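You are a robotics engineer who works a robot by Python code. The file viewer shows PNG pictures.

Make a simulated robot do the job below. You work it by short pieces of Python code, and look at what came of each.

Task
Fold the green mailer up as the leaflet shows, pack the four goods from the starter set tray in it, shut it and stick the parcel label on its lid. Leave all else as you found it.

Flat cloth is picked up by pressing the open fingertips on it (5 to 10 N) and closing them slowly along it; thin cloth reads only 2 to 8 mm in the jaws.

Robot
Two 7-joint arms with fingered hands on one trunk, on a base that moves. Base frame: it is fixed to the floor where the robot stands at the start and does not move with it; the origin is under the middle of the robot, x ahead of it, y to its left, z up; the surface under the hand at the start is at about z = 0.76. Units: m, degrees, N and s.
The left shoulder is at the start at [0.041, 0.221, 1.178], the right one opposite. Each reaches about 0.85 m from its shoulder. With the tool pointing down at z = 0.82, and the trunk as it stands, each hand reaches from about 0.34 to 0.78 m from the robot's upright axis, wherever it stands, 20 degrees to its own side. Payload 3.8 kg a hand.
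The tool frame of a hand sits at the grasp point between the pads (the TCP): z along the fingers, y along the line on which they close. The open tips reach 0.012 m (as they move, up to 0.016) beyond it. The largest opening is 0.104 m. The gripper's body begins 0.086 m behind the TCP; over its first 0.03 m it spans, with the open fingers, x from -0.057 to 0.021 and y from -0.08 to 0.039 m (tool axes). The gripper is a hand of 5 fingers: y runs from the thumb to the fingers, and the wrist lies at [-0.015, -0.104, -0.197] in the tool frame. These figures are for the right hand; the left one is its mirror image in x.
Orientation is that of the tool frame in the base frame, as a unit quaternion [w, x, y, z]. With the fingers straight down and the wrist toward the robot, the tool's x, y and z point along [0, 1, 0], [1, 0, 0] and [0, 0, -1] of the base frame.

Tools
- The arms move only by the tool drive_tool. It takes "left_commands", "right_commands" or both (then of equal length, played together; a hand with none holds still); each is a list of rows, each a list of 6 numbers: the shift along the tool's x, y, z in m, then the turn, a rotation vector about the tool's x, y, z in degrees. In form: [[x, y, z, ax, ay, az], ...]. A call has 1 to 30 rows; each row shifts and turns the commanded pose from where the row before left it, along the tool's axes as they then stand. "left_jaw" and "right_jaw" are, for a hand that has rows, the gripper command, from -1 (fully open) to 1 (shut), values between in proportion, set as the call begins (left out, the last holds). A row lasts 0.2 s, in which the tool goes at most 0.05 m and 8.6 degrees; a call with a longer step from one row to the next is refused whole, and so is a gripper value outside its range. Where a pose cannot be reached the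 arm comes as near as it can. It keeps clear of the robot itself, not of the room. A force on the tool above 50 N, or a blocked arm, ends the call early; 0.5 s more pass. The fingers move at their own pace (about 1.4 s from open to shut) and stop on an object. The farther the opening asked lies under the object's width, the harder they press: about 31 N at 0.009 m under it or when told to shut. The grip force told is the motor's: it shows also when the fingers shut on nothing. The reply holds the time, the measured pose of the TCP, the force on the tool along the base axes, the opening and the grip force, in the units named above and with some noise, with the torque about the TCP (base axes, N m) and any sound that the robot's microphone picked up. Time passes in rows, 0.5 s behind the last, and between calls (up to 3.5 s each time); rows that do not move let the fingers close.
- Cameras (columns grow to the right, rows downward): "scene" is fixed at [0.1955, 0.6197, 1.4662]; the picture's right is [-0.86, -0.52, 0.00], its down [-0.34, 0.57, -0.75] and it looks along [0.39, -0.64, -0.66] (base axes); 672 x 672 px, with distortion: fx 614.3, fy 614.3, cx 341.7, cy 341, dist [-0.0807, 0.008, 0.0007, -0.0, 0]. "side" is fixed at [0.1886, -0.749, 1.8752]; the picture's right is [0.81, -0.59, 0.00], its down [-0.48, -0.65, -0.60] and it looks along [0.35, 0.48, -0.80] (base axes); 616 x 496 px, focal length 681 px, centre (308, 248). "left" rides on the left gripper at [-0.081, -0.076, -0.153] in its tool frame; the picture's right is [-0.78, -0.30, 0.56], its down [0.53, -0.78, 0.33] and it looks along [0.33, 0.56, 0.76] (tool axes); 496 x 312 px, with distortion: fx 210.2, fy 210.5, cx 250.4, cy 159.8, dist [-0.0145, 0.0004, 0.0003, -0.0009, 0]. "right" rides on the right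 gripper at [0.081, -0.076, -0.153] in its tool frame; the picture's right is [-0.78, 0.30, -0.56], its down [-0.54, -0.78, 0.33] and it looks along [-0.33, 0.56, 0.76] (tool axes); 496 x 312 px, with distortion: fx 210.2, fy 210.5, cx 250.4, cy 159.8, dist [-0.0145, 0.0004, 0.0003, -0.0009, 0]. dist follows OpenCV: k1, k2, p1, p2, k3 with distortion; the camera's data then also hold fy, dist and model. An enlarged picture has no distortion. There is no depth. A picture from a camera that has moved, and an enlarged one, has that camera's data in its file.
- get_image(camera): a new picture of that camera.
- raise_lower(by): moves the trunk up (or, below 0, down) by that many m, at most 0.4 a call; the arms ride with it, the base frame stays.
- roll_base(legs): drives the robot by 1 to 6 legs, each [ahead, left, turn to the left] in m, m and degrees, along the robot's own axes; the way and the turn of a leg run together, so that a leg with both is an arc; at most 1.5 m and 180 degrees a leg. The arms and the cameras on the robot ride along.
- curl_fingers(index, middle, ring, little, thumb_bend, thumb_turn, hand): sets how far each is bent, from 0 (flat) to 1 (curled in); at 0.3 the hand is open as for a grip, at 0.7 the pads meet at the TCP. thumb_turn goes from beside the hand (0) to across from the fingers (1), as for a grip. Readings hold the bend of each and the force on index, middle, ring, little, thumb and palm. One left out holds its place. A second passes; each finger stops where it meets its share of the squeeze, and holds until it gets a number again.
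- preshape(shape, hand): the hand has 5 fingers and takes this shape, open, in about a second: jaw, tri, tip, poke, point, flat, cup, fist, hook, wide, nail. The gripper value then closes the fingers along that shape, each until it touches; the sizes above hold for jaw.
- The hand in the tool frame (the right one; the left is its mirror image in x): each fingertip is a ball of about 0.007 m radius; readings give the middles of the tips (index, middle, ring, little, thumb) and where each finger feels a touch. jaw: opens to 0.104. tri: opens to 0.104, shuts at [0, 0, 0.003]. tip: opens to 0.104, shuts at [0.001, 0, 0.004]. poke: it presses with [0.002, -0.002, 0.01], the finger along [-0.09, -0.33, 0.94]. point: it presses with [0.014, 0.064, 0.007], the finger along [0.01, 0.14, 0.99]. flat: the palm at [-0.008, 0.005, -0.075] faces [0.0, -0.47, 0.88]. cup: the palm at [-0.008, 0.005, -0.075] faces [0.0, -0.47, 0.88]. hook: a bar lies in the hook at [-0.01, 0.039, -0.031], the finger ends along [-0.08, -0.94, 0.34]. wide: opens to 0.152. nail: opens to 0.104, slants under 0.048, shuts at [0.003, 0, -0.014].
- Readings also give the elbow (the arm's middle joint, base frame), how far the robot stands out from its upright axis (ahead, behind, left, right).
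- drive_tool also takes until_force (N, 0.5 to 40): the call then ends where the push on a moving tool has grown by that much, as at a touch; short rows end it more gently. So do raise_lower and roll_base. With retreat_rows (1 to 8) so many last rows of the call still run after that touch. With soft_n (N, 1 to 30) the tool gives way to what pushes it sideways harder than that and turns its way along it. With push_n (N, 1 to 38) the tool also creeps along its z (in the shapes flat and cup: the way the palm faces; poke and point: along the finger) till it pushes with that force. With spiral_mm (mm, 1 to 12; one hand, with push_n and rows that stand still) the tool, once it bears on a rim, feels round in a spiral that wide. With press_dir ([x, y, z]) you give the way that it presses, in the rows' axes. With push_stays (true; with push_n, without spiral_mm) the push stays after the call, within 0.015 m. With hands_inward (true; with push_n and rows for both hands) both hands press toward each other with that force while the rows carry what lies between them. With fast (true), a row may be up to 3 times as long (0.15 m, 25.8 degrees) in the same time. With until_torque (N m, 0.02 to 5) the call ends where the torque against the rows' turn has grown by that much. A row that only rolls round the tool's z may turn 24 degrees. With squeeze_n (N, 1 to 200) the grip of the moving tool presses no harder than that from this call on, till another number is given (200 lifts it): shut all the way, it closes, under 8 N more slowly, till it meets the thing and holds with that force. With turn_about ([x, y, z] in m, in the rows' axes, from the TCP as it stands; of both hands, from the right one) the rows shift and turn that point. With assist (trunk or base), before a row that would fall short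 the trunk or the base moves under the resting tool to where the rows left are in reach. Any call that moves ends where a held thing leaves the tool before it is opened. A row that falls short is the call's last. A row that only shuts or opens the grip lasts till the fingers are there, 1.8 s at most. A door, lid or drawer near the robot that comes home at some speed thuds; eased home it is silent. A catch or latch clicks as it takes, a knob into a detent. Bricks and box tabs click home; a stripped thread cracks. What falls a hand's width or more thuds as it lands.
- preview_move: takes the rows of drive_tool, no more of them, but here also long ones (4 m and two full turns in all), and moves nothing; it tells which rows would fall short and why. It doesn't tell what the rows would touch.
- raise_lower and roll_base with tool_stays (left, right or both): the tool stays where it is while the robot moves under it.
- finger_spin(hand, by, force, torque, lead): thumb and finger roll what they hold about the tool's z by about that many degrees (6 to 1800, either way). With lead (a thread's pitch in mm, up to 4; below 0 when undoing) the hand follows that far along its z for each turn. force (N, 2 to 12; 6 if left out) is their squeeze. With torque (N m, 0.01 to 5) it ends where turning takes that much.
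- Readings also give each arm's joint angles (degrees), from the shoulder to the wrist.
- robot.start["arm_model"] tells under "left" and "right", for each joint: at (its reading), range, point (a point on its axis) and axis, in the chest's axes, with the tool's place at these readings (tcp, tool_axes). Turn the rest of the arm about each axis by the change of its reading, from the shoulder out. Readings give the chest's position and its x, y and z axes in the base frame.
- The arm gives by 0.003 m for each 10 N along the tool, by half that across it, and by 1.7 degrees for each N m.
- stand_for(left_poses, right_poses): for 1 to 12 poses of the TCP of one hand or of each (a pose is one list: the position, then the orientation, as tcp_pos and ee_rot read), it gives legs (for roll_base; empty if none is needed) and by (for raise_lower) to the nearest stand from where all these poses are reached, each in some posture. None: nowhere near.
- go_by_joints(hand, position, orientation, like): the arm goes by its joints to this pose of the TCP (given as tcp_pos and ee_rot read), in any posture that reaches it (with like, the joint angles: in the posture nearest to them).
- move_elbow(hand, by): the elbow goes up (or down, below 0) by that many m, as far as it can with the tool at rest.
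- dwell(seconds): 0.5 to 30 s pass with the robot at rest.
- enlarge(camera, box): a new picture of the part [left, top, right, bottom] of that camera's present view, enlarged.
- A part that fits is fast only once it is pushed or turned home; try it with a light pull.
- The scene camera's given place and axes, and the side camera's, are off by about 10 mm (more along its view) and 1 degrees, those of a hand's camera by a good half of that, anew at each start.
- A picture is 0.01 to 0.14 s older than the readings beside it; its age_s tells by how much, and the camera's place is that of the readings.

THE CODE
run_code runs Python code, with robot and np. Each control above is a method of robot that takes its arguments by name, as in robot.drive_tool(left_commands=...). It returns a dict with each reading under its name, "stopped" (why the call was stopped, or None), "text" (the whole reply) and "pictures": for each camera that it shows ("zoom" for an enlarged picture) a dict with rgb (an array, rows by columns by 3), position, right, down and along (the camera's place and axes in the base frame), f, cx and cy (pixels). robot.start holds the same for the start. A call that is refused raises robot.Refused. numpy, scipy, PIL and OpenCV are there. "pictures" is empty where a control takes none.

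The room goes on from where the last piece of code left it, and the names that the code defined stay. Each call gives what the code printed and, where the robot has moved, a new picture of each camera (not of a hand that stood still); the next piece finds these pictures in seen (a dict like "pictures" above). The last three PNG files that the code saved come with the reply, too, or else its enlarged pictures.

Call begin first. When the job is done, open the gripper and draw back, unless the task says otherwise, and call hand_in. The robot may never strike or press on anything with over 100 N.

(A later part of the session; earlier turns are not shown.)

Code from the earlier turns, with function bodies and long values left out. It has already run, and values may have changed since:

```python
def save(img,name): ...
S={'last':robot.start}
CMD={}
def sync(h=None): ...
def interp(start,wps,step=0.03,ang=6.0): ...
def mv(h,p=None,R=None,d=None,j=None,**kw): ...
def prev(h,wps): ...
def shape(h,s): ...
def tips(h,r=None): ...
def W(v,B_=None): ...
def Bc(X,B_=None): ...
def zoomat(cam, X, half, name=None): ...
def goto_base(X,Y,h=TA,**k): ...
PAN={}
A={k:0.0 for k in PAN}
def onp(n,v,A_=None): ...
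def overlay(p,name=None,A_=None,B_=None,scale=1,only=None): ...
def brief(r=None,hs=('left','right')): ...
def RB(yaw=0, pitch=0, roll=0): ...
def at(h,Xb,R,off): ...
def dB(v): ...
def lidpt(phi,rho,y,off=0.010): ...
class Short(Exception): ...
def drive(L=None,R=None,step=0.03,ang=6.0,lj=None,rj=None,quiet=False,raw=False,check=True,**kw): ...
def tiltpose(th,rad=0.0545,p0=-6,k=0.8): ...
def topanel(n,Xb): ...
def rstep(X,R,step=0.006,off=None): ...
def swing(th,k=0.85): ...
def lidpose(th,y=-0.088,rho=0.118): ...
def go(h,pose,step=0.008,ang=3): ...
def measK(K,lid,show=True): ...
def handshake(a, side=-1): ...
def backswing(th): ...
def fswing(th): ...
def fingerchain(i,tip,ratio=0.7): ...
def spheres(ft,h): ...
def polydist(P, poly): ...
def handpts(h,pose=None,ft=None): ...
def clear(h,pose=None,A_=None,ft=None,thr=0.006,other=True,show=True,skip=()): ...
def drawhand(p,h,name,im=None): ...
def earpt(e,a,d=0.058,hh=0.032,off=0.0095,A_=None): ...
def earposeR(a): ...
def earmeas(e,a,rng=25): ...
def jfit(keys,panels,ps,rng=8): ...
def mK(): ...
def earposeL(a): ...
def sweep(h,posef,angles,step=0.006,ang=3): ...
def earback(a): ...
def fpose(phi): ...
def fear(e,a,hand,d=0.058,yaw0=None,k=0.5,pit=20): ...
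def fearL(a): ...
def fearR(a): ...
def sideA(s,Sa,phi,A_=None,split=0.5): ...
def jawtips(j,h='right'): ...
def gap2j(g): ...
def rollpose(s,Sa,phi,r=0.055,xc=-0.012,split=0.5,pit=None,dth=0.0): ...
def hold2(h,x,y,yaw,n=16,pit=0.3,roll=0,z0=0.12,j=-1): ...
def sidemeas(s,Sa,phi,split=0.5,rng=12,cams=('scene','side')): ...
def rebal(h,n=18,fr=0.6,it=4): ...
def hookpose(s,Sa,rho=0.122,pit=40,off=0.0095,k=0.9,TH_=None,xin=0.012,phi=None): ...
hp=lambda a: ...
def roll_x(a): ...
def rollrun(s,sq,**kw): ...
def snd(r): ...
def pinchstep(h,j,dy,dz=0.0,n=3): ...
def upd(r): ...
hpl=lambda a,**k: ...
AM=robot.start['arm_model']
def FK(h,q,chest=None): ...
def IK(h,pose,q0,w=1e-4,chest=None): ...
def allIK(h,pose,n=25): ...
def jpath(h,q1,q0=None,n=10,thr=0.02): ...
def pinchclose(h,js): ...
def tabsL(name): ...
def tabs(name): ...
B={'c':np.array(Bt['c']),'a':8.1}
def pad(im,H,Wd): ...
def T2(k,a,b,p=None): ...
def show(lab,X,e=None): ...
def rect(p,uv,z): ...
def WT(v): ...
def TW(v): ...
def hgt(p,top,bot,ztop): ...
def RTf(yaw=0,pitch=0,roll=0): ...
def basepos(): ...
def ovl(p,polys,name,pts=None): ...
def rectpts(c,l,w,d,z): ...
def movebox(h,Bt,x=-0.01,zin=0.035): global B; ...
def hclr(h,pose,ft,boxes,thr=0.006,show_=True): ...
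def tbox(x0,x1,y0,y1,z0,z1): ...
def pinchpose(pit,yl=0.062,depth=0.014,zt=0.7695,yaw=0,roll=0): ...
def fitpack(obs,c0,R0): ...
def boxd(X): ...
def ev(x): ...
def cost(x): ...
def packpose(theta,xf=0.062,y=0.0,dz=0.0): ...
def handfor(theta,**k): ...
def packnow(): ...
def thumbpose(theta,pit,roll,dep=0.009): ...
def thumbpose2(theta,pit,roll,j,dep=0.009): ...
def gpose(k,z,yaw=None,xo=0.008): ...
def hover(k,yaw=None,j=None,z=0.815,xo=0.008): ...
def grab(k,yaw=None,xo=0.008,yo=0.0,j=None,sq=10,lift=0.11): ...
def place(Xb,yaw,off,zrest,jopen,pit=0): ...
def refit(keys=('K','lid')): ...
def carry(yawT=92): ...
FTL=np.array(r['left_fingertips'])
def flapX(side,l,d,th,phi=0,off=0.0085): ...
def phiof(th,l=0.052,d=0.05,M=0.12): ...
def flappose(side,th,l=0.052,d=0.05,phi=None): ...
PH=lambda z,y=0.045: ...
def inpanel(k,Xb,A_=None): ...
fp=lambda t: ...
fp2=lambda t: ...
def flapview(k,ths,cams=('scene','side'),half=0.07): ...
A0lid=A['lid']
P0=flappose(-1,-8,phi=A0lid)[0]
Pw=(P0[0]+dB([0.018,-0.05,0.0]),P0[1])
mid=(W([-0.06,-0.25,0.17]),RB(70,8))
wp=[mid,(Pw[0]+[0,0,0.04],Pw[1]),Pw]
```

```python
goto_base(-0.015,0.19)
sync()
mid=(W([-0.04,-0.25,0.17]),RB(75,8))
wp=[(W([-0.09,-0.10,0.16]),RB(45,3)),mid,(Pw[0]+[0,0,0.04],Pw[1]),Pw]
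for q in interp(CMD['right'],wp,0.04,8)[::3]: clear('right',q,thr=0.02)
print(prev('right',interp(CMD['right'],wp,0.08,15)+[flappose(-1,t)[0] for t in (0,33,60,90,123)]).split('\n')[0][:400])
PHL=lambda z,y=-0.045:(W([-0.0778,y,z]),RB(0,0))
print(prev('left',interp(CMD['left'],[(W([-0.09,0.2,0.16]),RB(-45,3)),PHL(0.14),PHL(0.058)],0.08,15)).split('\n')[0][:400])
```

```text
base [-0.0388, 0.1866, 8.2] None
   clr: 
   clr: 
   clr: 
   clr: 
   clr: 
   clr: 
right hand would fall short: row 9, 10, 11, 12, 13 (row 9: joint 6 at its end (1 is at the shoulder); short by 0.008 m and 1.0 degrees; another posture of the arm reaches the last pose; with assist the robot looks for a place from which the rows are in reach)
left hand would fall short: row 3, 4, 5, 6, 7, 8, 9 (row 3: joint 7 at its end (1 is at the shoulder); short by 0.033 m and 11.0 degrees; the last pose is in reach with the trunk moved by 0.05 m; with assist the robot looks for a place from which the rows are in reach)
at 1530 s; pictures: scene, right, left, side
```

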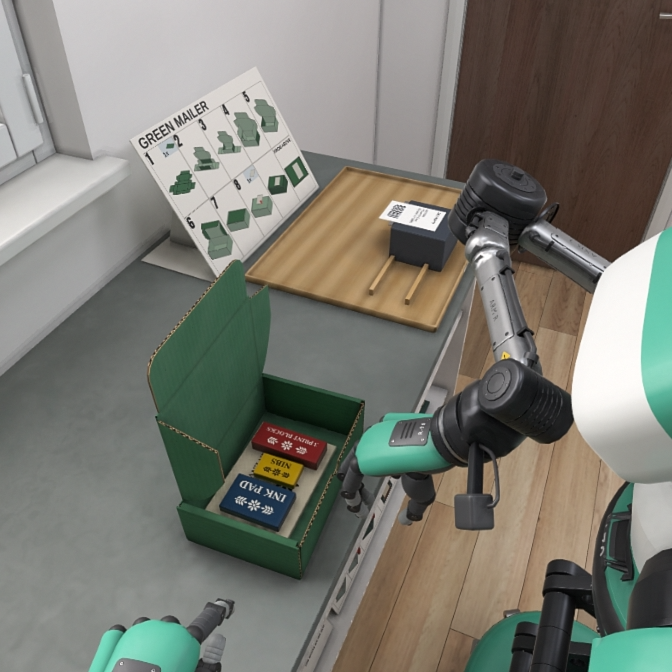

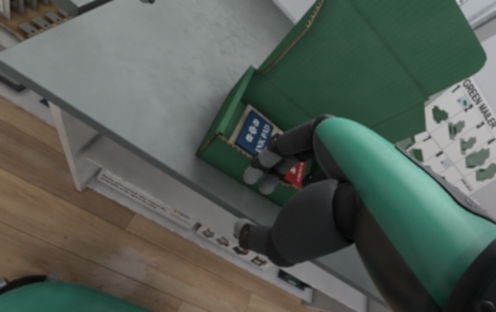

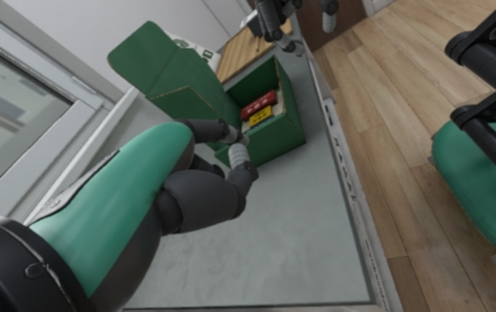

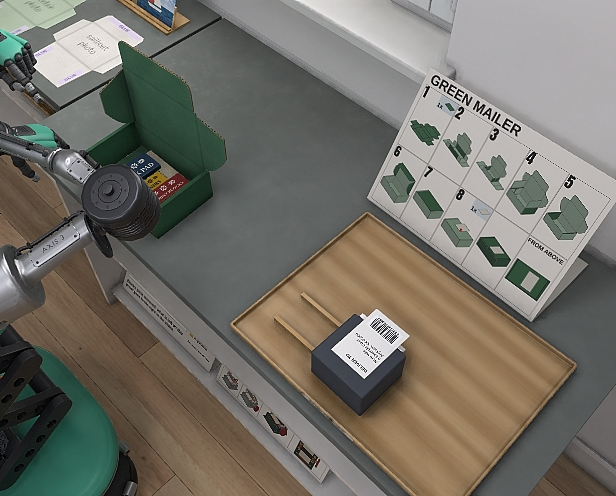

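```python
print(np.array(AM['left']['range']).T, np.array(AM['right']['range']).T)
print('now L',S['last']['left_joint angles'],'R',S['last']['right_joint angles'],WT(S['last']['chest position']))
def showIK(h,pose,n=30,mx=10):
    qs=allIK(h,pose,n); lo,hi_=np.array(AM[h]['range']).T
    qs=sorted(qs,key=lambda q:-np.minimum(q-lo,hi_-q).min())[:mx]
    for q in qs: print('  ',np.round(q),'m',round(np.minimum(q-lo,hi_-q).min()),'elb',np.round(WT(FK(h,q)[2][3]),2))
    return qs
for yaw,pit,rol in ((0,0,0),(0,25,0),(0,10,-25)):
    print(yaw,pit,rol); showIK('left',(W([-0.0778,-0.04,0.058]),RB(yaw,pit,rol)),mx=5)
for t in (0,60,123):
    print('right',t); showIK('right',flappose(-1,t)[0],mx=6)
```

```text
[[ -66.  -23. -147.    2. -164. -115. -172.]
 [ 170.  147.  147.  144.  164.  115.  172.]] [[ -66.  -23. -147.    2. -164. -115. -172.]
 [ 170.  147.  147.  144.  164.  115.  172.]]
now L [90.2, 86.1, -62.1, 107.5, -43.5, 69.9, 119.7] R [124.3, 20.5, -82.8, 130.5, 73.7, -101.2, 105.1] [0.0502 0.1919 1.0176]
0 0 0
   [ 126.   13. -102.  112.   66.  -85.  106.] m 30 elb [0.37 0.45 1.09]
   [ 101.   14.  -83.  112.   48. -104.   95.] m 11 elb [0.38 0.45 0.97]
   [  99.   13.  -80.  112. -134.  105.  -87.] m 10 elb [0.37 0.45 0.96]
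   [  98.   13.  -80.  112. -134.  106.  -87.] m 9 elb [0.37 0.45 0.96]
   [  93.   12.  -76.  112.   41. -109.   89.] m 6 elb [0.37 0.45 0.93]
0 25 0
   [ 131.    3. -113.  121. -133.   95.  -53.] m 20 elb [0.36 0.4  1.11]
   [ 37.  -7. -58. 121. -42. -99.  43.] m 16 elb [0.19 0.35 0.74]
   [ 35.  -8. -57. 121. -43. -98.  42.] m 15 elb [0.19 0.35 0.74]
   [  38.   -6.  -58.  121.  -42. -100.   43.] m 15 elb [0.2  0.36 0.74]
   [ 34.  -8. -57. 121. -44. -98.  41.] m 15 elb [0.18 0.35 0.74]
0 10 -25
   [ 81.  28. -75. 130.  22. -88. 100.] m 14 elb [0.33 0.53 0.89]
   [ 65.  22. -62. 130.  13. -93.  86.] m 14 elb [0.3  0.5  0.82]
   [ 90.  30. -82. 130.  26. -85. 106.] m 14 elb [0.34 0.53 0.92]
   [ 64.  22. -61. 130.  12. -93.  85.] m 14 elb [0.3  0.5  0.82]
   [ 80.  28. -74. 130.  21. -89.  98.] m 14 elb [0.33 0.52 0.88]
right 0
right 60
   [ 126.   46. -119.   62.  -19.   81.   87.] m 28 elb [ 0.3  -0.22  1.06]
   [ 97.  47. -66.  62. -53.  91. 102.] m 24 elb [ 0.31 -0.22  0.97]
   [ 96.  47. -64.  62. -54.  92. 102.] m 23 elb [ 0.31 -0.22  0.97]
   [ 87.  42. -45.  62. 113. -98. -74.] m 17 elb [ 0.31 -0.21  0.94]
   [  84.   39.  -38.   62.  108. -101.  -73.] m 14 elb [ 0.32 -0.2   0.93]
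   [ 135.   42. -136.   62.   -6.   79.   81.] m 11 elb [ 0.31 -0.21  1.09]
right 123
   [ 74.  62. -43. 104. 105. -59. -32.] m 40 elb [ 0.23 -0.28  0.93]
   [ 78.  64. -50. 104. 108. -57. -33.] m 40 elb [ 0.23 -0.28  0.95]
   [ 126.   68. -107.  104.  -49.   42.  136.] m 36 elb [ 0.22 -0.29  1.04]
   [ 120.   69. -100.  104.  -52.   43.  138.] m 34 elb [ 0.22 -0.29  1.03]
   [120.  69. -99. 104. -53.  43. 138.] m 34 elb [ 0.22 -0.29  1.03]
   [110.  69. -88. 104. -57.  46. 141.] m 31 elb [ 0.22 -0.29  1.01]
at 1530 s; pictures: none, as the robot has not moved
```

```python
Pf=(W([-0.12,0.30,0.22]),RB(-20,0))
q1,e=IK('left',Pf,np.array([105,40,-70,120,70,-95,70])); print(np.round(q1),e)
mv('left',d=dB([-0.05,0.04,0.07]),step=0.03)
out=jpath('left',q1)
```

```text
[117.  92. -60. 136.  99. -84.  31.] 4.195976845300971e-06
L box [-101.4  338.1  206.2] err [ 1.8  0.4 -2.3] 0.3d Fbox [1.  0.2 0.3] w 0.0 ff [0.1, 0.0, 0.1, 0.0, 0.0, 0.0]
[-0.073  0.284  0.273] wrist [0.39 0.63 1.14] elb [0.09 0.71 1.03]   clr: 
[-0.05   0.255  0.347] wrist [0.38 0.62 1.14] elb [0.09 0.71 1.03]   clr: 
[-0.027  0.251  0.41 ] wrist [0.38 0.6  1.15] elb [0.09 0.71 1.03]   clr: 
[-0.004  0.264  0.45 ] wrist [0.37 0.59 1.16] elb [0.09 0.71 1.03]   clr: 
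[0.018 0.284 0.46 ] wrist [0.36 0.57 1.17] elb [0.09 0.71 1.03]   clr: 
[0.032 0.3   0.439] wrist [0.35 0.56 1.17] elb [0.09 0.71 1.03]   clr: 
[0.029 0.306 0.393] wrist [0.34 0.54 1.18] elb [0.09 0.71 1.03]   clr: 
[0.003 0.304 0.335] wrist [0.32 0.53 1.18] elb [0.09 0.71 1.03]   clr: 
[-0.049  0.298  0.277] wrist [0.31 0.51 1.19] elb [0.1  0.71 1.03]   clr: 
[-0.122  0.299  0.231] wrist [0.3  0.5  1.19] elb [0.1  0.71 1.03]   clr:
at 1532 s; pictures: scene, left, side
```

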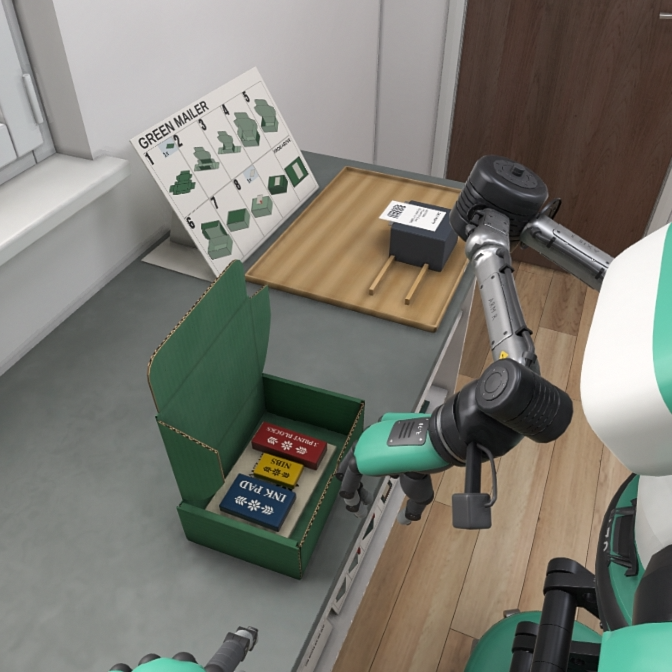

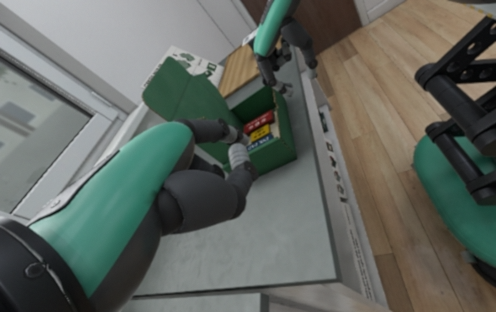

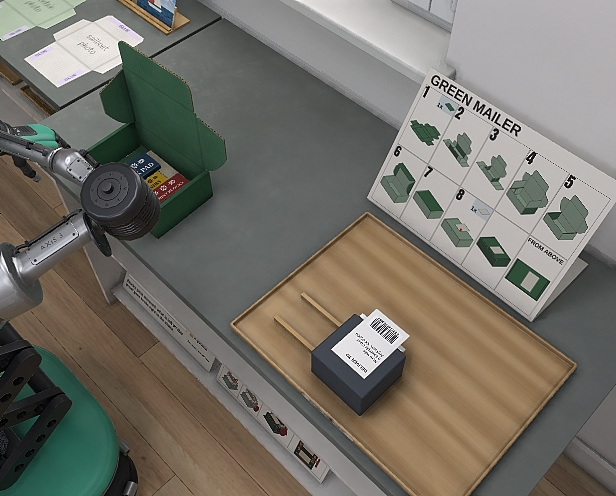

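```python
Pf=(W([-0.08,0.30,0.22]),RB(-40,0))
q1,e=IK('left',Pf,np.array([105,70,-60,115,90,-85,20])); print(np.round(q1),e)
out=jpath('left',q1,n=12)
drive(L=out,step=0.045,ang=8); sync('left'); print(S['last']['left_joint angles'])
shape('left','tri')
wp=[(W([-0.09,-0.10,0.16]),RB(45,3)),(W([-0.06,-0.27,0.17]),RB(85,10))]
drive(R=wp,step=0.04,ang=8); sync('right'); shape('right','point')
print(S['last']['right_joint angles'],WT(S['last']['right_elbow']))
```

```text
[106.  87. -57. 124. 105. -79.   5.] 1.6695807071391998e-06
[-0.074  0.294  0.259] wrist [0.39 0.64 1.13] elb [0.09 0.71 1.03]   clr: 
[-0.048  0.268  0.318] wrist [0.39 0.63 1.14] elb [0.09 0.71 1.03]   clr: 
[-0.022  0.261  0.374] wrist [0.39 0.62 1.14] elb [0.09 0.71 1.03]   clr: 
[0.004 0.27  0.417] wrist [0.39 0.61 1.14] elb [0.1  0.71 1.03]   clr: 
[0.031 0.288 0.441] wrist [0.39 0.6  1.15] elb [0.1  0.71 1.03]   clr: 
[0.055 0.309 0.441] wrist [0.39 0.59 1.15] elb [0.1  0.71 1.03]   clr: 
[0.072 0.326 0.42 ] wrist [0.38 0.58 1.16] elb [0.11 0.7  1.03]   clr: 
[0.076 0.333 0.383] wrist [0.38 0.57 1.16] elb [0.11 0.7  1.03]   clr: 
[0.063 0.33  0.336] wrist [0.38 0.56 1.17] elb [0.11 0.7  1.03]   clr: 
[0.031 0.32  0.288] wrist [0.37 0.55 1.17] elb [0.12 0.7  1.03]   clr: 
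[-0.018  0.308  0.248] wrist [0.37 0.54 1.17] elb [0.12 0.7  1.03]   clr: 
[-0.08  0.3   0.22] wrist [0.36 0.53 1.18] elb [0.12 0.7  1.03]   clr: 
L box [-78.7 298.8 218.1] err [ 1.5 -0.9 -1.9] 0.2d Fbox [ 0.4 -0.5  0. ] w 0.0 ff [0.0, 0.1, 0.0, 0.1, 0.1, 0.0]
[96.3, 86.3, -47.1, 124.0, 104.7, -79.1, 4.8]
left tri bend [0.3, 0.35, 0.97, 0.97, 0.33, 0.97] tips [[-0.009, 0.0592, 0.0034], [0.009, 0.0532, 0.0051], [0.0253, -0.0083, -0.0579], [0.0372, -0.0088, -0.0628], [-0.0018, -0.056, 0.0034]]
R box [ -58.8 -270.4  171. ] err [ 1.2 -0.1  1. ] 0.6d Fbox [0.3 0.4 0. ] w 0.0296 ff [0.0, 0.0, 0.0, 0.0, 0.1, 0.0]
right point bend [0.25, 0.97, 0.98, 0.96, 1.0, 0.59] tips [[0.0153, 0.0663, -0.0021], [-0.0101, -0.0075, -0.0536], [-0.0249, -0.01, -0.0597], [-0.0378, -0.0115, -0.061], [0.0178, 0.0343, -0.0266]]
[104.0, 72.6, -70.0, 87.9, 133.0, -89.8, -67.4] [ 0.2041 -0.2986  1.0144]
at 1543 s; pictures: scene, right, left, side
```

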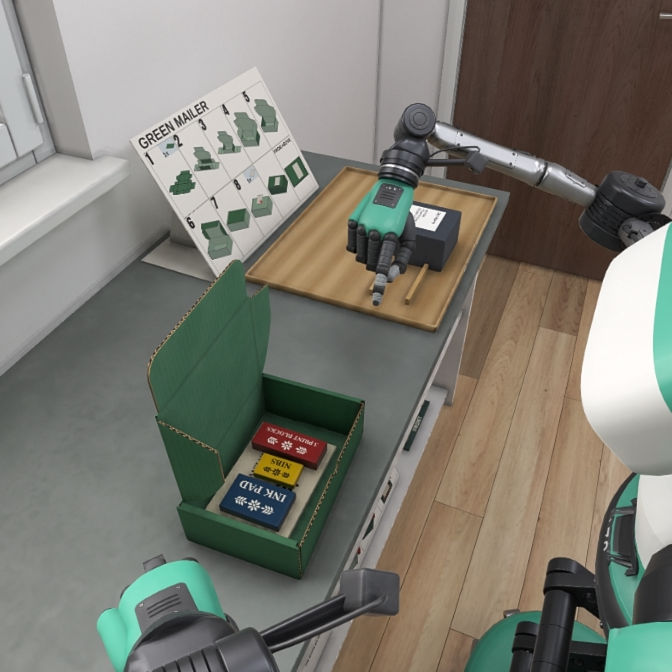

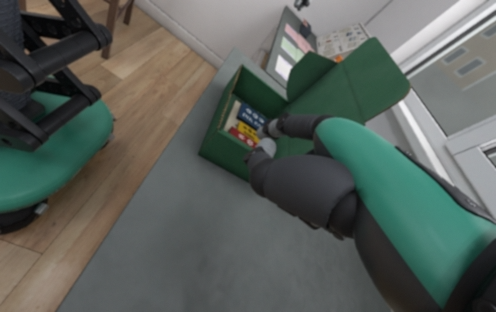

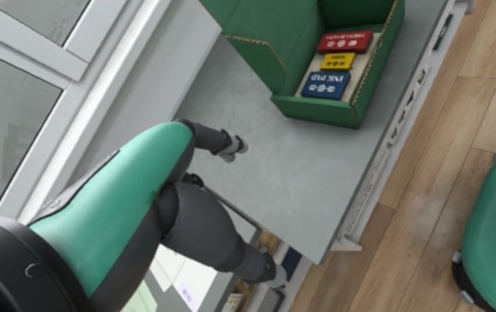

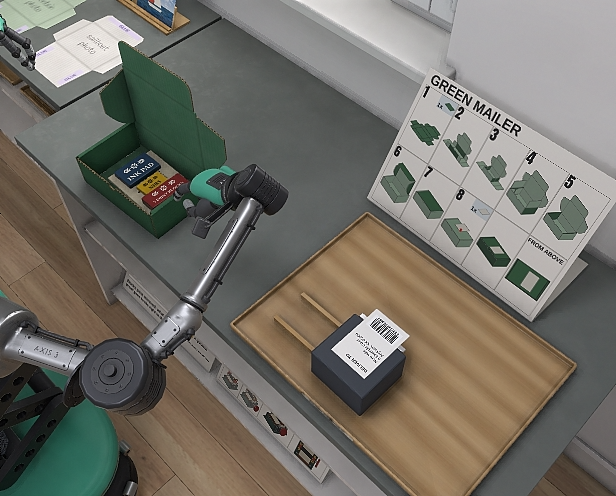

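```python
ps=refit(('lid','DR','tuck','DL'))
PHL=lambda z,y=-0.045:(W([-0.0778,y,z]),RB(0,0))
wp=[(W([-0.10,0.12,0.19]),RB(-15,0)),PHL(0.14)]
for q in interp(CMD['left'],wp,0.04,8)[::2]: clear('left',q,thr=0.02)
drive(L=wp,lj=gap2j(0.05),step=0.04,ang=8); sync('left')
goto_base(0.05,0.145,tool_stays='left'); sync()
print(S['last']['left_joint angles'],WT(S['last']['left_elbow']))
A0lid=A['lid']
def flappose(side,th,l=0.052,d=0.05,phi=None):
    h='left' if side>0 else 'right'
    X,A_=flapX(side,l,d,th,phiof(th,l,d) if phi is None else phi)
    yaw=-side*np.interp(th,[0,60,120],[100,88,58]); R=RB(yaw,np.interp(th,[0,120],[12,18]),0)
    off=FTL[0]*[side,1,1]
    return at(h,X,R,off),A_
P0=flappose(-1,A['DR'],phi=A0lid)[0]; Pw=(P0[0]+dB([0.018,-0.05,0.0]),P0[1])
print(prev('right',interp(CMD['right'],[Pw],0.08,15)+[(P0[0]+dB([0.018,0,0]),P0[1])]+[flappose(-1,t)[0] for t in (0,33,60,90,123)]).split('\n')[0][:400])
print(prev('left',[PHL(0.1),PHL(0.058)]).split('\n')[0][:400])
```

```text
B [0.539  0.1652 0.76  ] 11.5 {'lid': np.float64(1.2), 'DR': np.float64(-4.3), 'tuck': np.float64(-0.1), 'DL': np.float64(90.0)}
   clr: 
   clr: 
   clr: 
   clr: 
   clr: 
L box [-75.4 -44.7 137.1] err [ 2.3  0.8 -2.9] 0.1d Fbox [ 0.6 -0.6 -0.2] w 0.0351 ff [0.0, 0.0, 0.0, 0.0, 0.1, 0.0]
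base [0.0313, 0.1529, 8.3] None
[113.0, 19.9, -78.3, 125.9, 65.5, -108.8, 101.8] [0.4281 0.446  1.0449]
every row is in reach
every row is in reach
at 1548 s; pictures: scene, right, left, side, 1945_zoom.png, 1946_zoom.png
```

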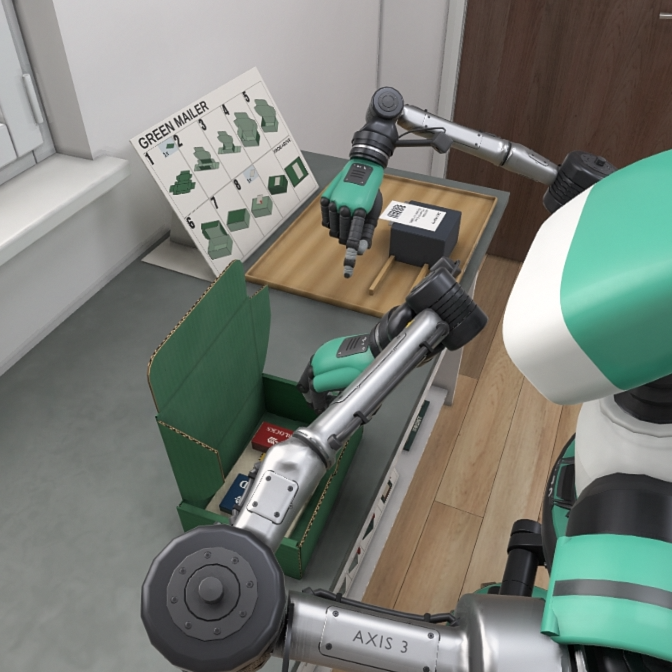

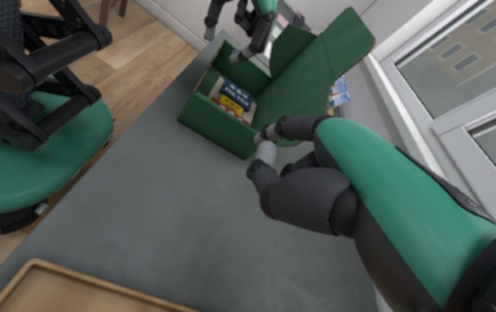

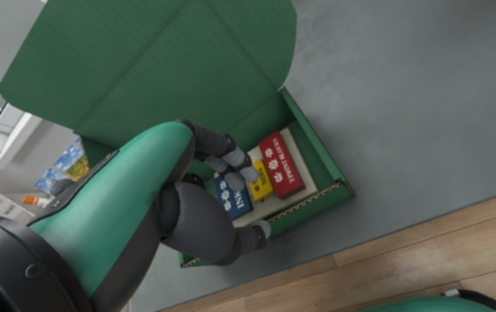

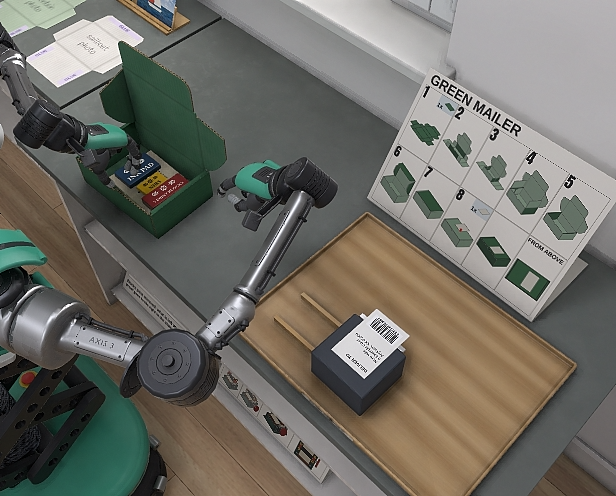

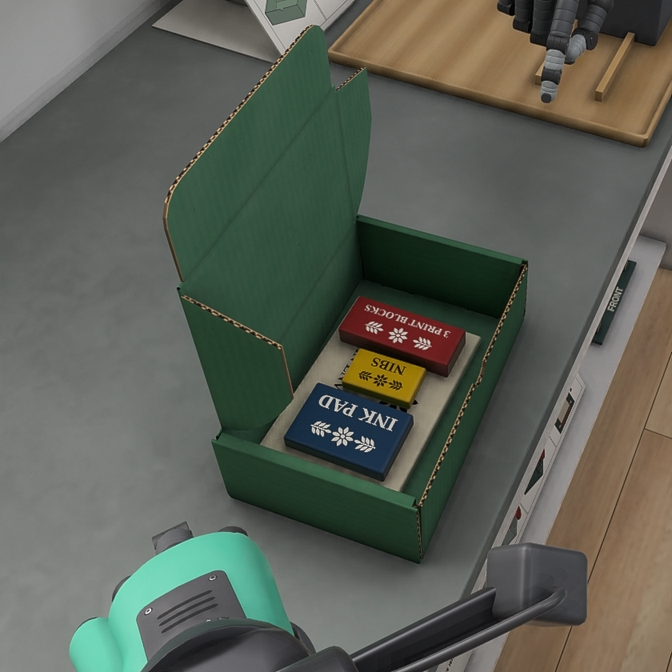

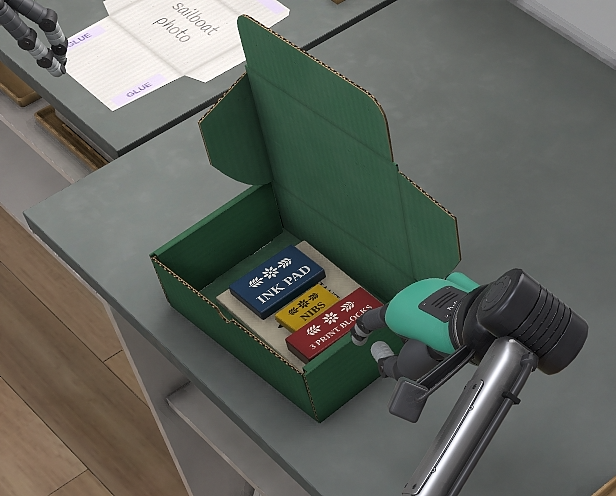

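```python
drive(R=[Pw],L=[PHL(0.11)],step=0.025); sync()
drive(L=[PHL(0.058)],step=0.012,until_force=3)
r=upd(robot.drive_tool(left_commands=[[0]*6]*5,left_jaw=1.0,squeeze_n=25)); brief(r,('left',))
r=upd(robot.drive_tool(left_commands=[[0]*6]*6,push_n=9,push_stays=True)); sync('left'); brief(r,('left',)); print(r['left_touch'])
ps=refit(('lid',)); A0lid=A['lid']
P0=flappose(-1,A['DR'],phi=A0lid)[0]
drive(R=[(P0[0]+dB([0.016,0,0]),P0[1])],step=0.015); sync('right')
drive(R=[(P0[0]+dB([0.005,0,0]),P0[1])],step=0.006)
fpR=lambda t:flappose(-1,t,l=0.055,d=0.05,phi=A0lid+0.72*(phiof(t)-A0lid))
sweep('right',fpR,[0,10,20,33,45],step=0.005)
A['lid']=12;A['DR']=42
ps=refit(('lid','DR'))
q=inpanel('DR',Bc(tips('right'))[0]); print('l,d,n',q[0]-0.151,-q[1]-0.107,q[2],S['last'].get('right_touch'))
save(np.hstack([overlay(ps[0]),pad(overlay(ps[1]),672,616)]),'a.png')
```

```text
L box [-78.9 -44.6 110.1] err [-1.1  0.2  0.1] 0.3d Fbox [-0.2 -0.2  0.4] w 0.0351 ff [0.0, 0.0, 0.0, 0.0, 0.0, 0.0]
R box [ 131.1 -265.6  113.5] err [-1.8 -0.5 -0.7] 0.2d Fbox [ 0.1 -0.1 -0.5] w 0.0001 ff [0.0, 0.0, 0.1, 0.0, 0.1, 0.1]
L box [-78.5 -44.4  59.5] err [-0.8  0.4  1.5] 0.3d Fbox [-1.2 -0.1 -0.8] w 0.0351 ff [0.0, 0.0, 0.1, 0.1, 0.1, 0.0]
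L box [-78.1 -45.4  58.2] err [-0.2 -0.5  0.2] 0.5d Fbox [-0.1  0.1 -0.1] w 0.0 ff [15.4, 10.0, 0.1, 0.0, 25.5, 0.1]
L box [-78.7 -45.1  56.6] err [0. 0. 0.] 0.0d Fbox [-0.9  1.3  8.6] w 0.0 ff [13.5, 11.8, 0.0, 0.0, 26.5, 0.1]
[[-0.0108, 0.0003, 0.0038], [0.0058, 0.0001, 0.0025], None, None, [-0.0014, -0.0037, 0.0021]]
B [0.5389 0.1616 0.76  ] 10.84 {'lid': np.float64(1.7)}
R box [ 131.4 -215.   114.6] err [0.8 0.7 0.3] 0.3d Fbox [-0.6  1.  -1.4] w 0.0001 ff [0.0, 0.0, 0.1, 0.1, 0.0, 0.0]
R box [ 120.  -216.6  113.6] err [ 0.7 -0.9 -0.7] 0.4d Fbox [-0.7 -0.1  0.2] w 0.0001 ff [0.0, 0.0, 0.0, 0.0, 0.0, 0.0]
0 [0.6, 0.1, 0.0, 0.0, 0.0, 0.0] [ 0.8 -0.4  0.7] err [-1.3  0.4  1.1] hold [13.9, 11.8, 0.0, 0.1, 27.1, 0.0]  
10 [1.0, 0.0, 0.0, 0.0, 0.1, 0.0] [-0.3 -0.5 -0.2] err [-0.8 -2.   0.1] hold [13.9, 11.8, 0.0, 0.0, 26.4, 0.0]  
20 [1.3, 0.0, 0.0, 0.0, 0.0, 0.1] [1.2 0.7 0.3] err [ 0.6 -0.1  1.2] hold [13.6, 11.8, 0.0, 0.0, 26.6, 0.0]  
33 [2.4, 0.1, 0.0, 0.1, 0.0, 0.0] [ 2.2 -1.5  0.8] err [ 0.2 -2.1 -0.8] hold [13.9, 11.8, 0.0, 0.0, 26.5, 0.0]  
45 [2.0, 0.0, 0.0, 0.0, 0.1, 0.1] [ 1.5 -1.6  0.5] err [ 1.4 -0.9  0.1] hold [17.2, 10.3, 0.0, 0.0, 28.5, 0.0]  
B [0.538  0.1621 0.76  ] 10.92 {'lid': np.float64(9.9), 'DR': np.float64(45.3)}
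l,d,n 0.050343638323213175 0.052821926601353306 -0.006744710928344527 [[0.0189, 0.067, 0.0059], None, None, None, None]
at 1566 s; pictures: scene, right, left, side, a.png
```

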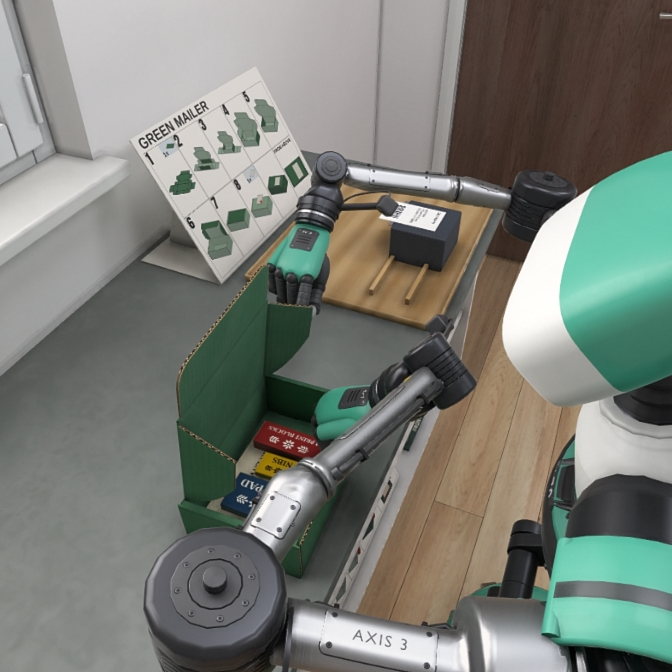

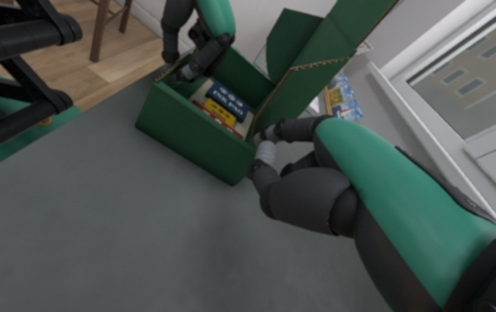

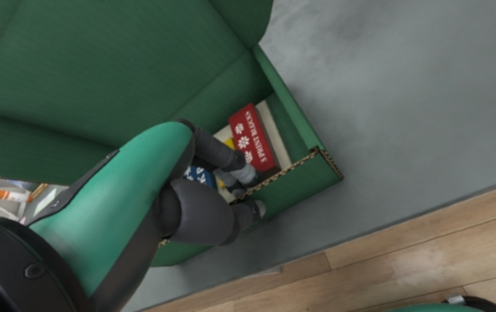

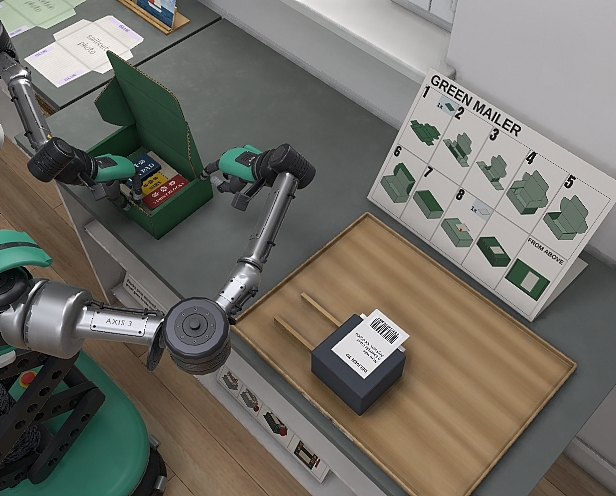

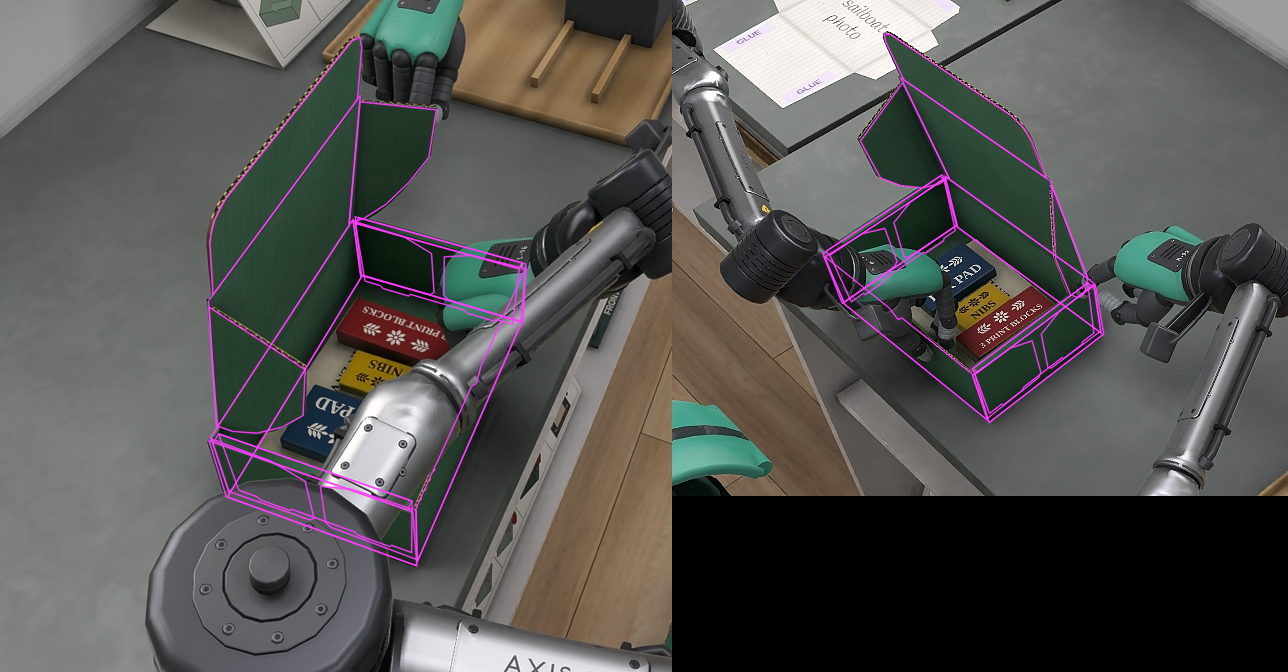

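```python
B['c']=TW([0.539,0.163,0.76])
fpR2=lambda t:flappose(-1,t,l=0.057,d=0.047,phi=np.interp(t,[90,120],[1.5,-1.5]))
clear('right',*fpR2(121),thr=0.01)
sweep('right',fpR,[55,65,75,88],step=0.005)
sweep('right',fpR2,[100,110,118],step=0.005)
A['lid']=0;A['DR']=118
ps=refit(('lid','DR')); im1=overlay(ps[1])
q=inpanel('DR',Bc(tips('right'))[0]); print('l,d,n',q[0]-0.151,-q[1]-0.107,q[2],S['last'].get('right_touch'))
sweep('right',fpR2,[105,90,72],step=0.007)
A['DR']=85
ps=refit(('lid','DR'))
flapview('DR',[80,90],('scene','side','left'))
save(im1,'b.png')
```

```text
clr: DR/idx3 -0 DR/idx2 6
55 [2.2, 0.0, 0.0, 0.0, 0.0, 0.1] [ 1.6 -1.3 -0.4] err [ 1.4 -1.8  0.3] hold [12.5, 14.2, 0.1, 0.0, 26.5, 0.0]  
65 [1.9, 0.0, 0.0, 0.0, 0.0, 0.0] [-0.2 -1.6  0.1] err [-0.5  0.6  1.1] hold [12.1, 13.1, 0.0, 0.0, 26.6, 0.1]  
75 [2.2, 0.1, 0.1, 0.0, 0.0, 0.0] [ 0.8 -2.7 -0.3] err [-0.2  0.3  0. ] hold [12.2, 13.4, 0.0, 0.1, 27.0, 0.1]  
88 [2.0, 0.1, 0.0, 0.0, 0.1, 0.0] [ 0.3 -2.2  0.6] err [-0.8 -0.3 -1. ] hold [14.5, 11.0, 0.1, 0.0, 26.7, 0.0]  
100 [1.7, 0.0, 0.1, 0.1, 0.0, 0.1] [-0.7 -2.2 -0.2] err [-1.5 -1.5  0.2] hold [11.3, 13.1, 0.0, 0.0, 25.3, 0.0]  
110 [1.7, 0.0, 0.1, 0.0, 0.1, 0.0] [-0.2 -3.   0.5] err [-0.9 -2.1 -1. ] hold [13.6, 12.2, 0.1, 0.1, 24.7, 0.1]  
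118 [1.8, 0.0, 0.0, 0.0, 0.0, 0.0] [-0.9 -1.9 -0.2] err [ 0.1 -2.2  0.9] hold [13.1, 13.7, 0.0, 0.0, 26.1, 0.0]  
B [0.5392 0.1636 0.76  ] 11.73 {'lid': np.float64(0.2), 'DR': np.float64(114.1)}
l,d,n 0.0575658154524456 0.04611190212989967 -0.008259665335898045 [[0.0185, 0.0687, 0.0045], None, None, None, None]
105 [1.3, 0.0, 0.0, 0.0, 0.0, 0.0] [-0.2 -0.6  0. ] err [ 1.1 -0.2  0.5] hold [13.7, 11.8, 0.1, 0.0, 24.9, 0.0]  
90 [0.6, 0.1, 0.0, 0.1, 0.0, 0.1] [-0.   0.9  0.6] err [-0.  -0.6  1.5] hold [13.4, 14.5, 0.1, 0.0, 25.9, 0.1]  
72 [0.1, 0.0, 0.0, 0.0, 0.0, 0.0] [ 0.7 -0.1 -0.1] err [1.3 0.5 0.2] hold [12.9, 13.3, 0.0, 0.0, 26.0, 0.0]  
B [0.5411 0.1626 0.76  ] 11.7 {'lid': np.float64(2.3), 'DR': np.float64(76.6)}
at 1577 s; pictures: scene, right, side, a.png, b.png
```

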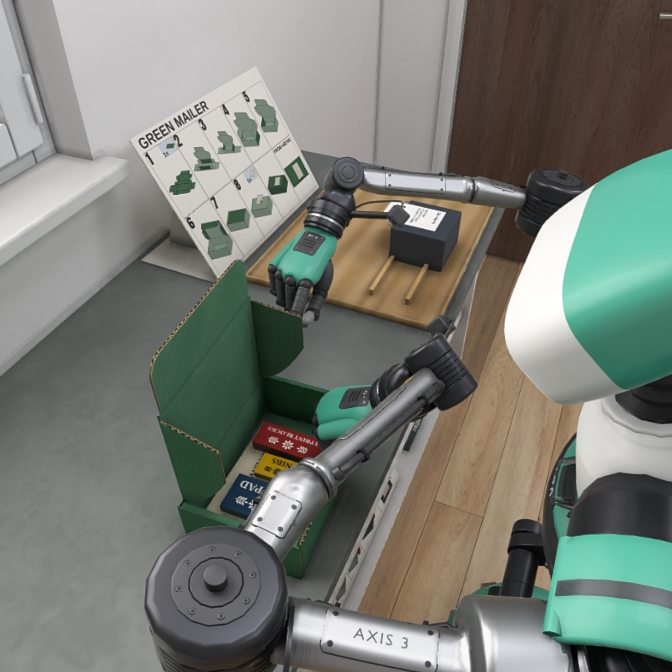

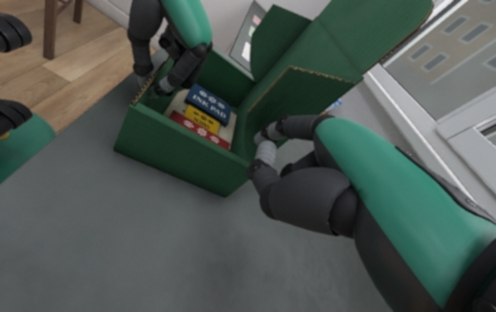

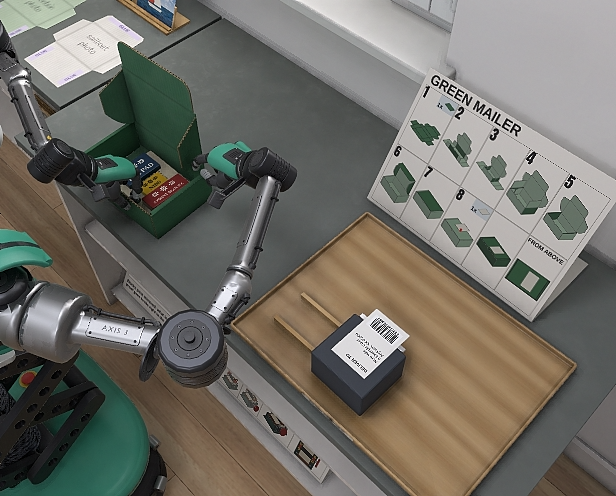

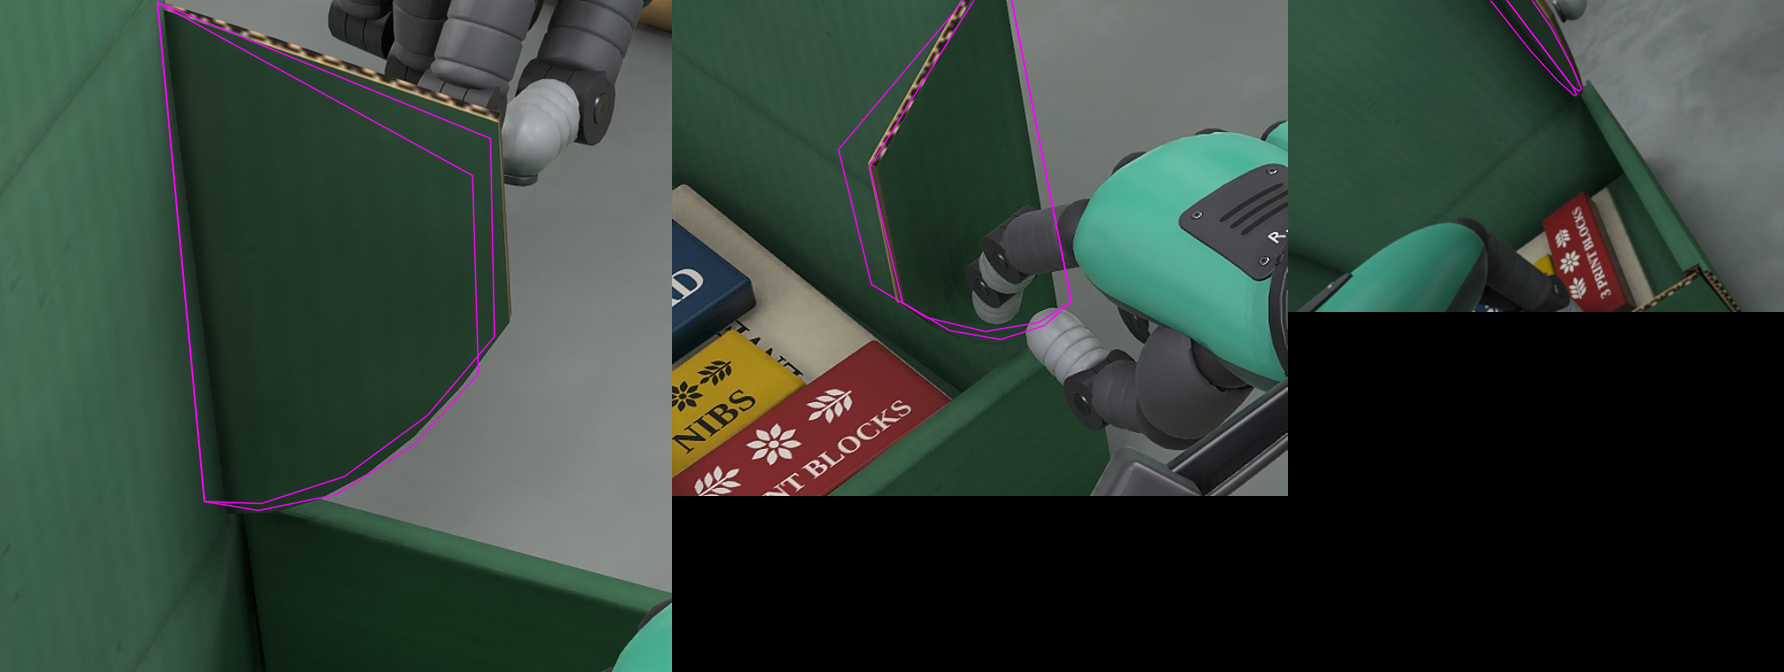

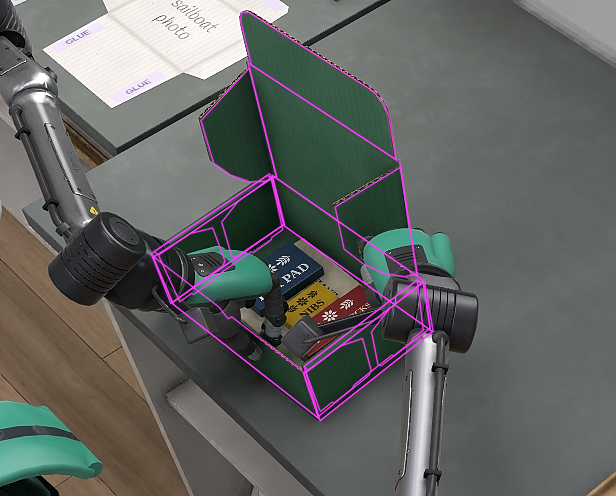

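```python
Bfit=dict(B); B['c']=TW([0.539,0.163,0.76]); B['a']=10.92
clear('right',*fpR2(127),thr=0.01)
sweep('right',fpR2,[90,110,120,127],step=0.006)
sweep('right',fpR2,[105,80],step=0.008)
mv('right',d=dB([-0.01,-0.08,0.02]),step=0.02)
A['DR']=86
ps=refit(('lid','DR'))
flapview('DR',[80,90],('scene','side','left'))
```

```text
clr: DR/idx3 2 DR/idx2 6
90 [0.6, 0.1, 0.0, 0.0, 0.0, 0.1] [ 0.3 -0.3 -0.3] err [ 1.8 -1.7 -0.2] hold [15.1, 12.7, 0.1, 0.0, 26.8, 0.1]  
110 [1.4, 0.0, 0.0, 0.0, 0.0, 0.1] [-0.3 -1.  -1.4] err [-0.6 -0.5  1. ] hold [12.1, 12.9, 0.0, 0.0, 25.0, 0.0]  
120 [2.2, 0.1, 0.0, 0.0, 0.0, 0.0] [-0.6 -2.2 -0.2] err [-0.7 -0.9  2.5] hold [12.0, 12.6, 0.1, 0.0, 24.4, 0.0]  
127 [2.5, 0.1, 0.0, 0.0, 0.0, 0.0] [-0.4 -1.7 -0.5] err [-0.5 -0.2  1.1] hold [17.4, 11.5, 0.1, 0.0, 27.6, 0.0]  
105 [0.9, 0.0, 0.0, 0.1, 0.0, 0.0] [ 0.1 -0.8  0.3] err [-0.6  0.9  1.8] hold [16.3, 11.2, 0.0, 0.0, 27.1, 0.0]  
80 [0.0, 0.0, 0.1, 0.0, 0.0, 0.0] [0.2 0.1 1. ] err [ 1.8 -1.6 -0.3] hold [12.7, 14.5, 0.1, 0.0, 25.8, 0.0]  
R box [  23.8 -266.5  134.2] err [-0.2  0.2 -0.4] 0.6d Fbox [-0.2 -1.3  0.2] w 0.0 ff [0.0, 0.1, 0.0, 0.0, 0.1, 0.0]
B [0.5407 0.1642 0.76  ] 11.61 {'lid': np.float64(1.6), 'DR': np.float64(84.6)}
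at 1587 s; pictures: scene, right, side, a.png
```

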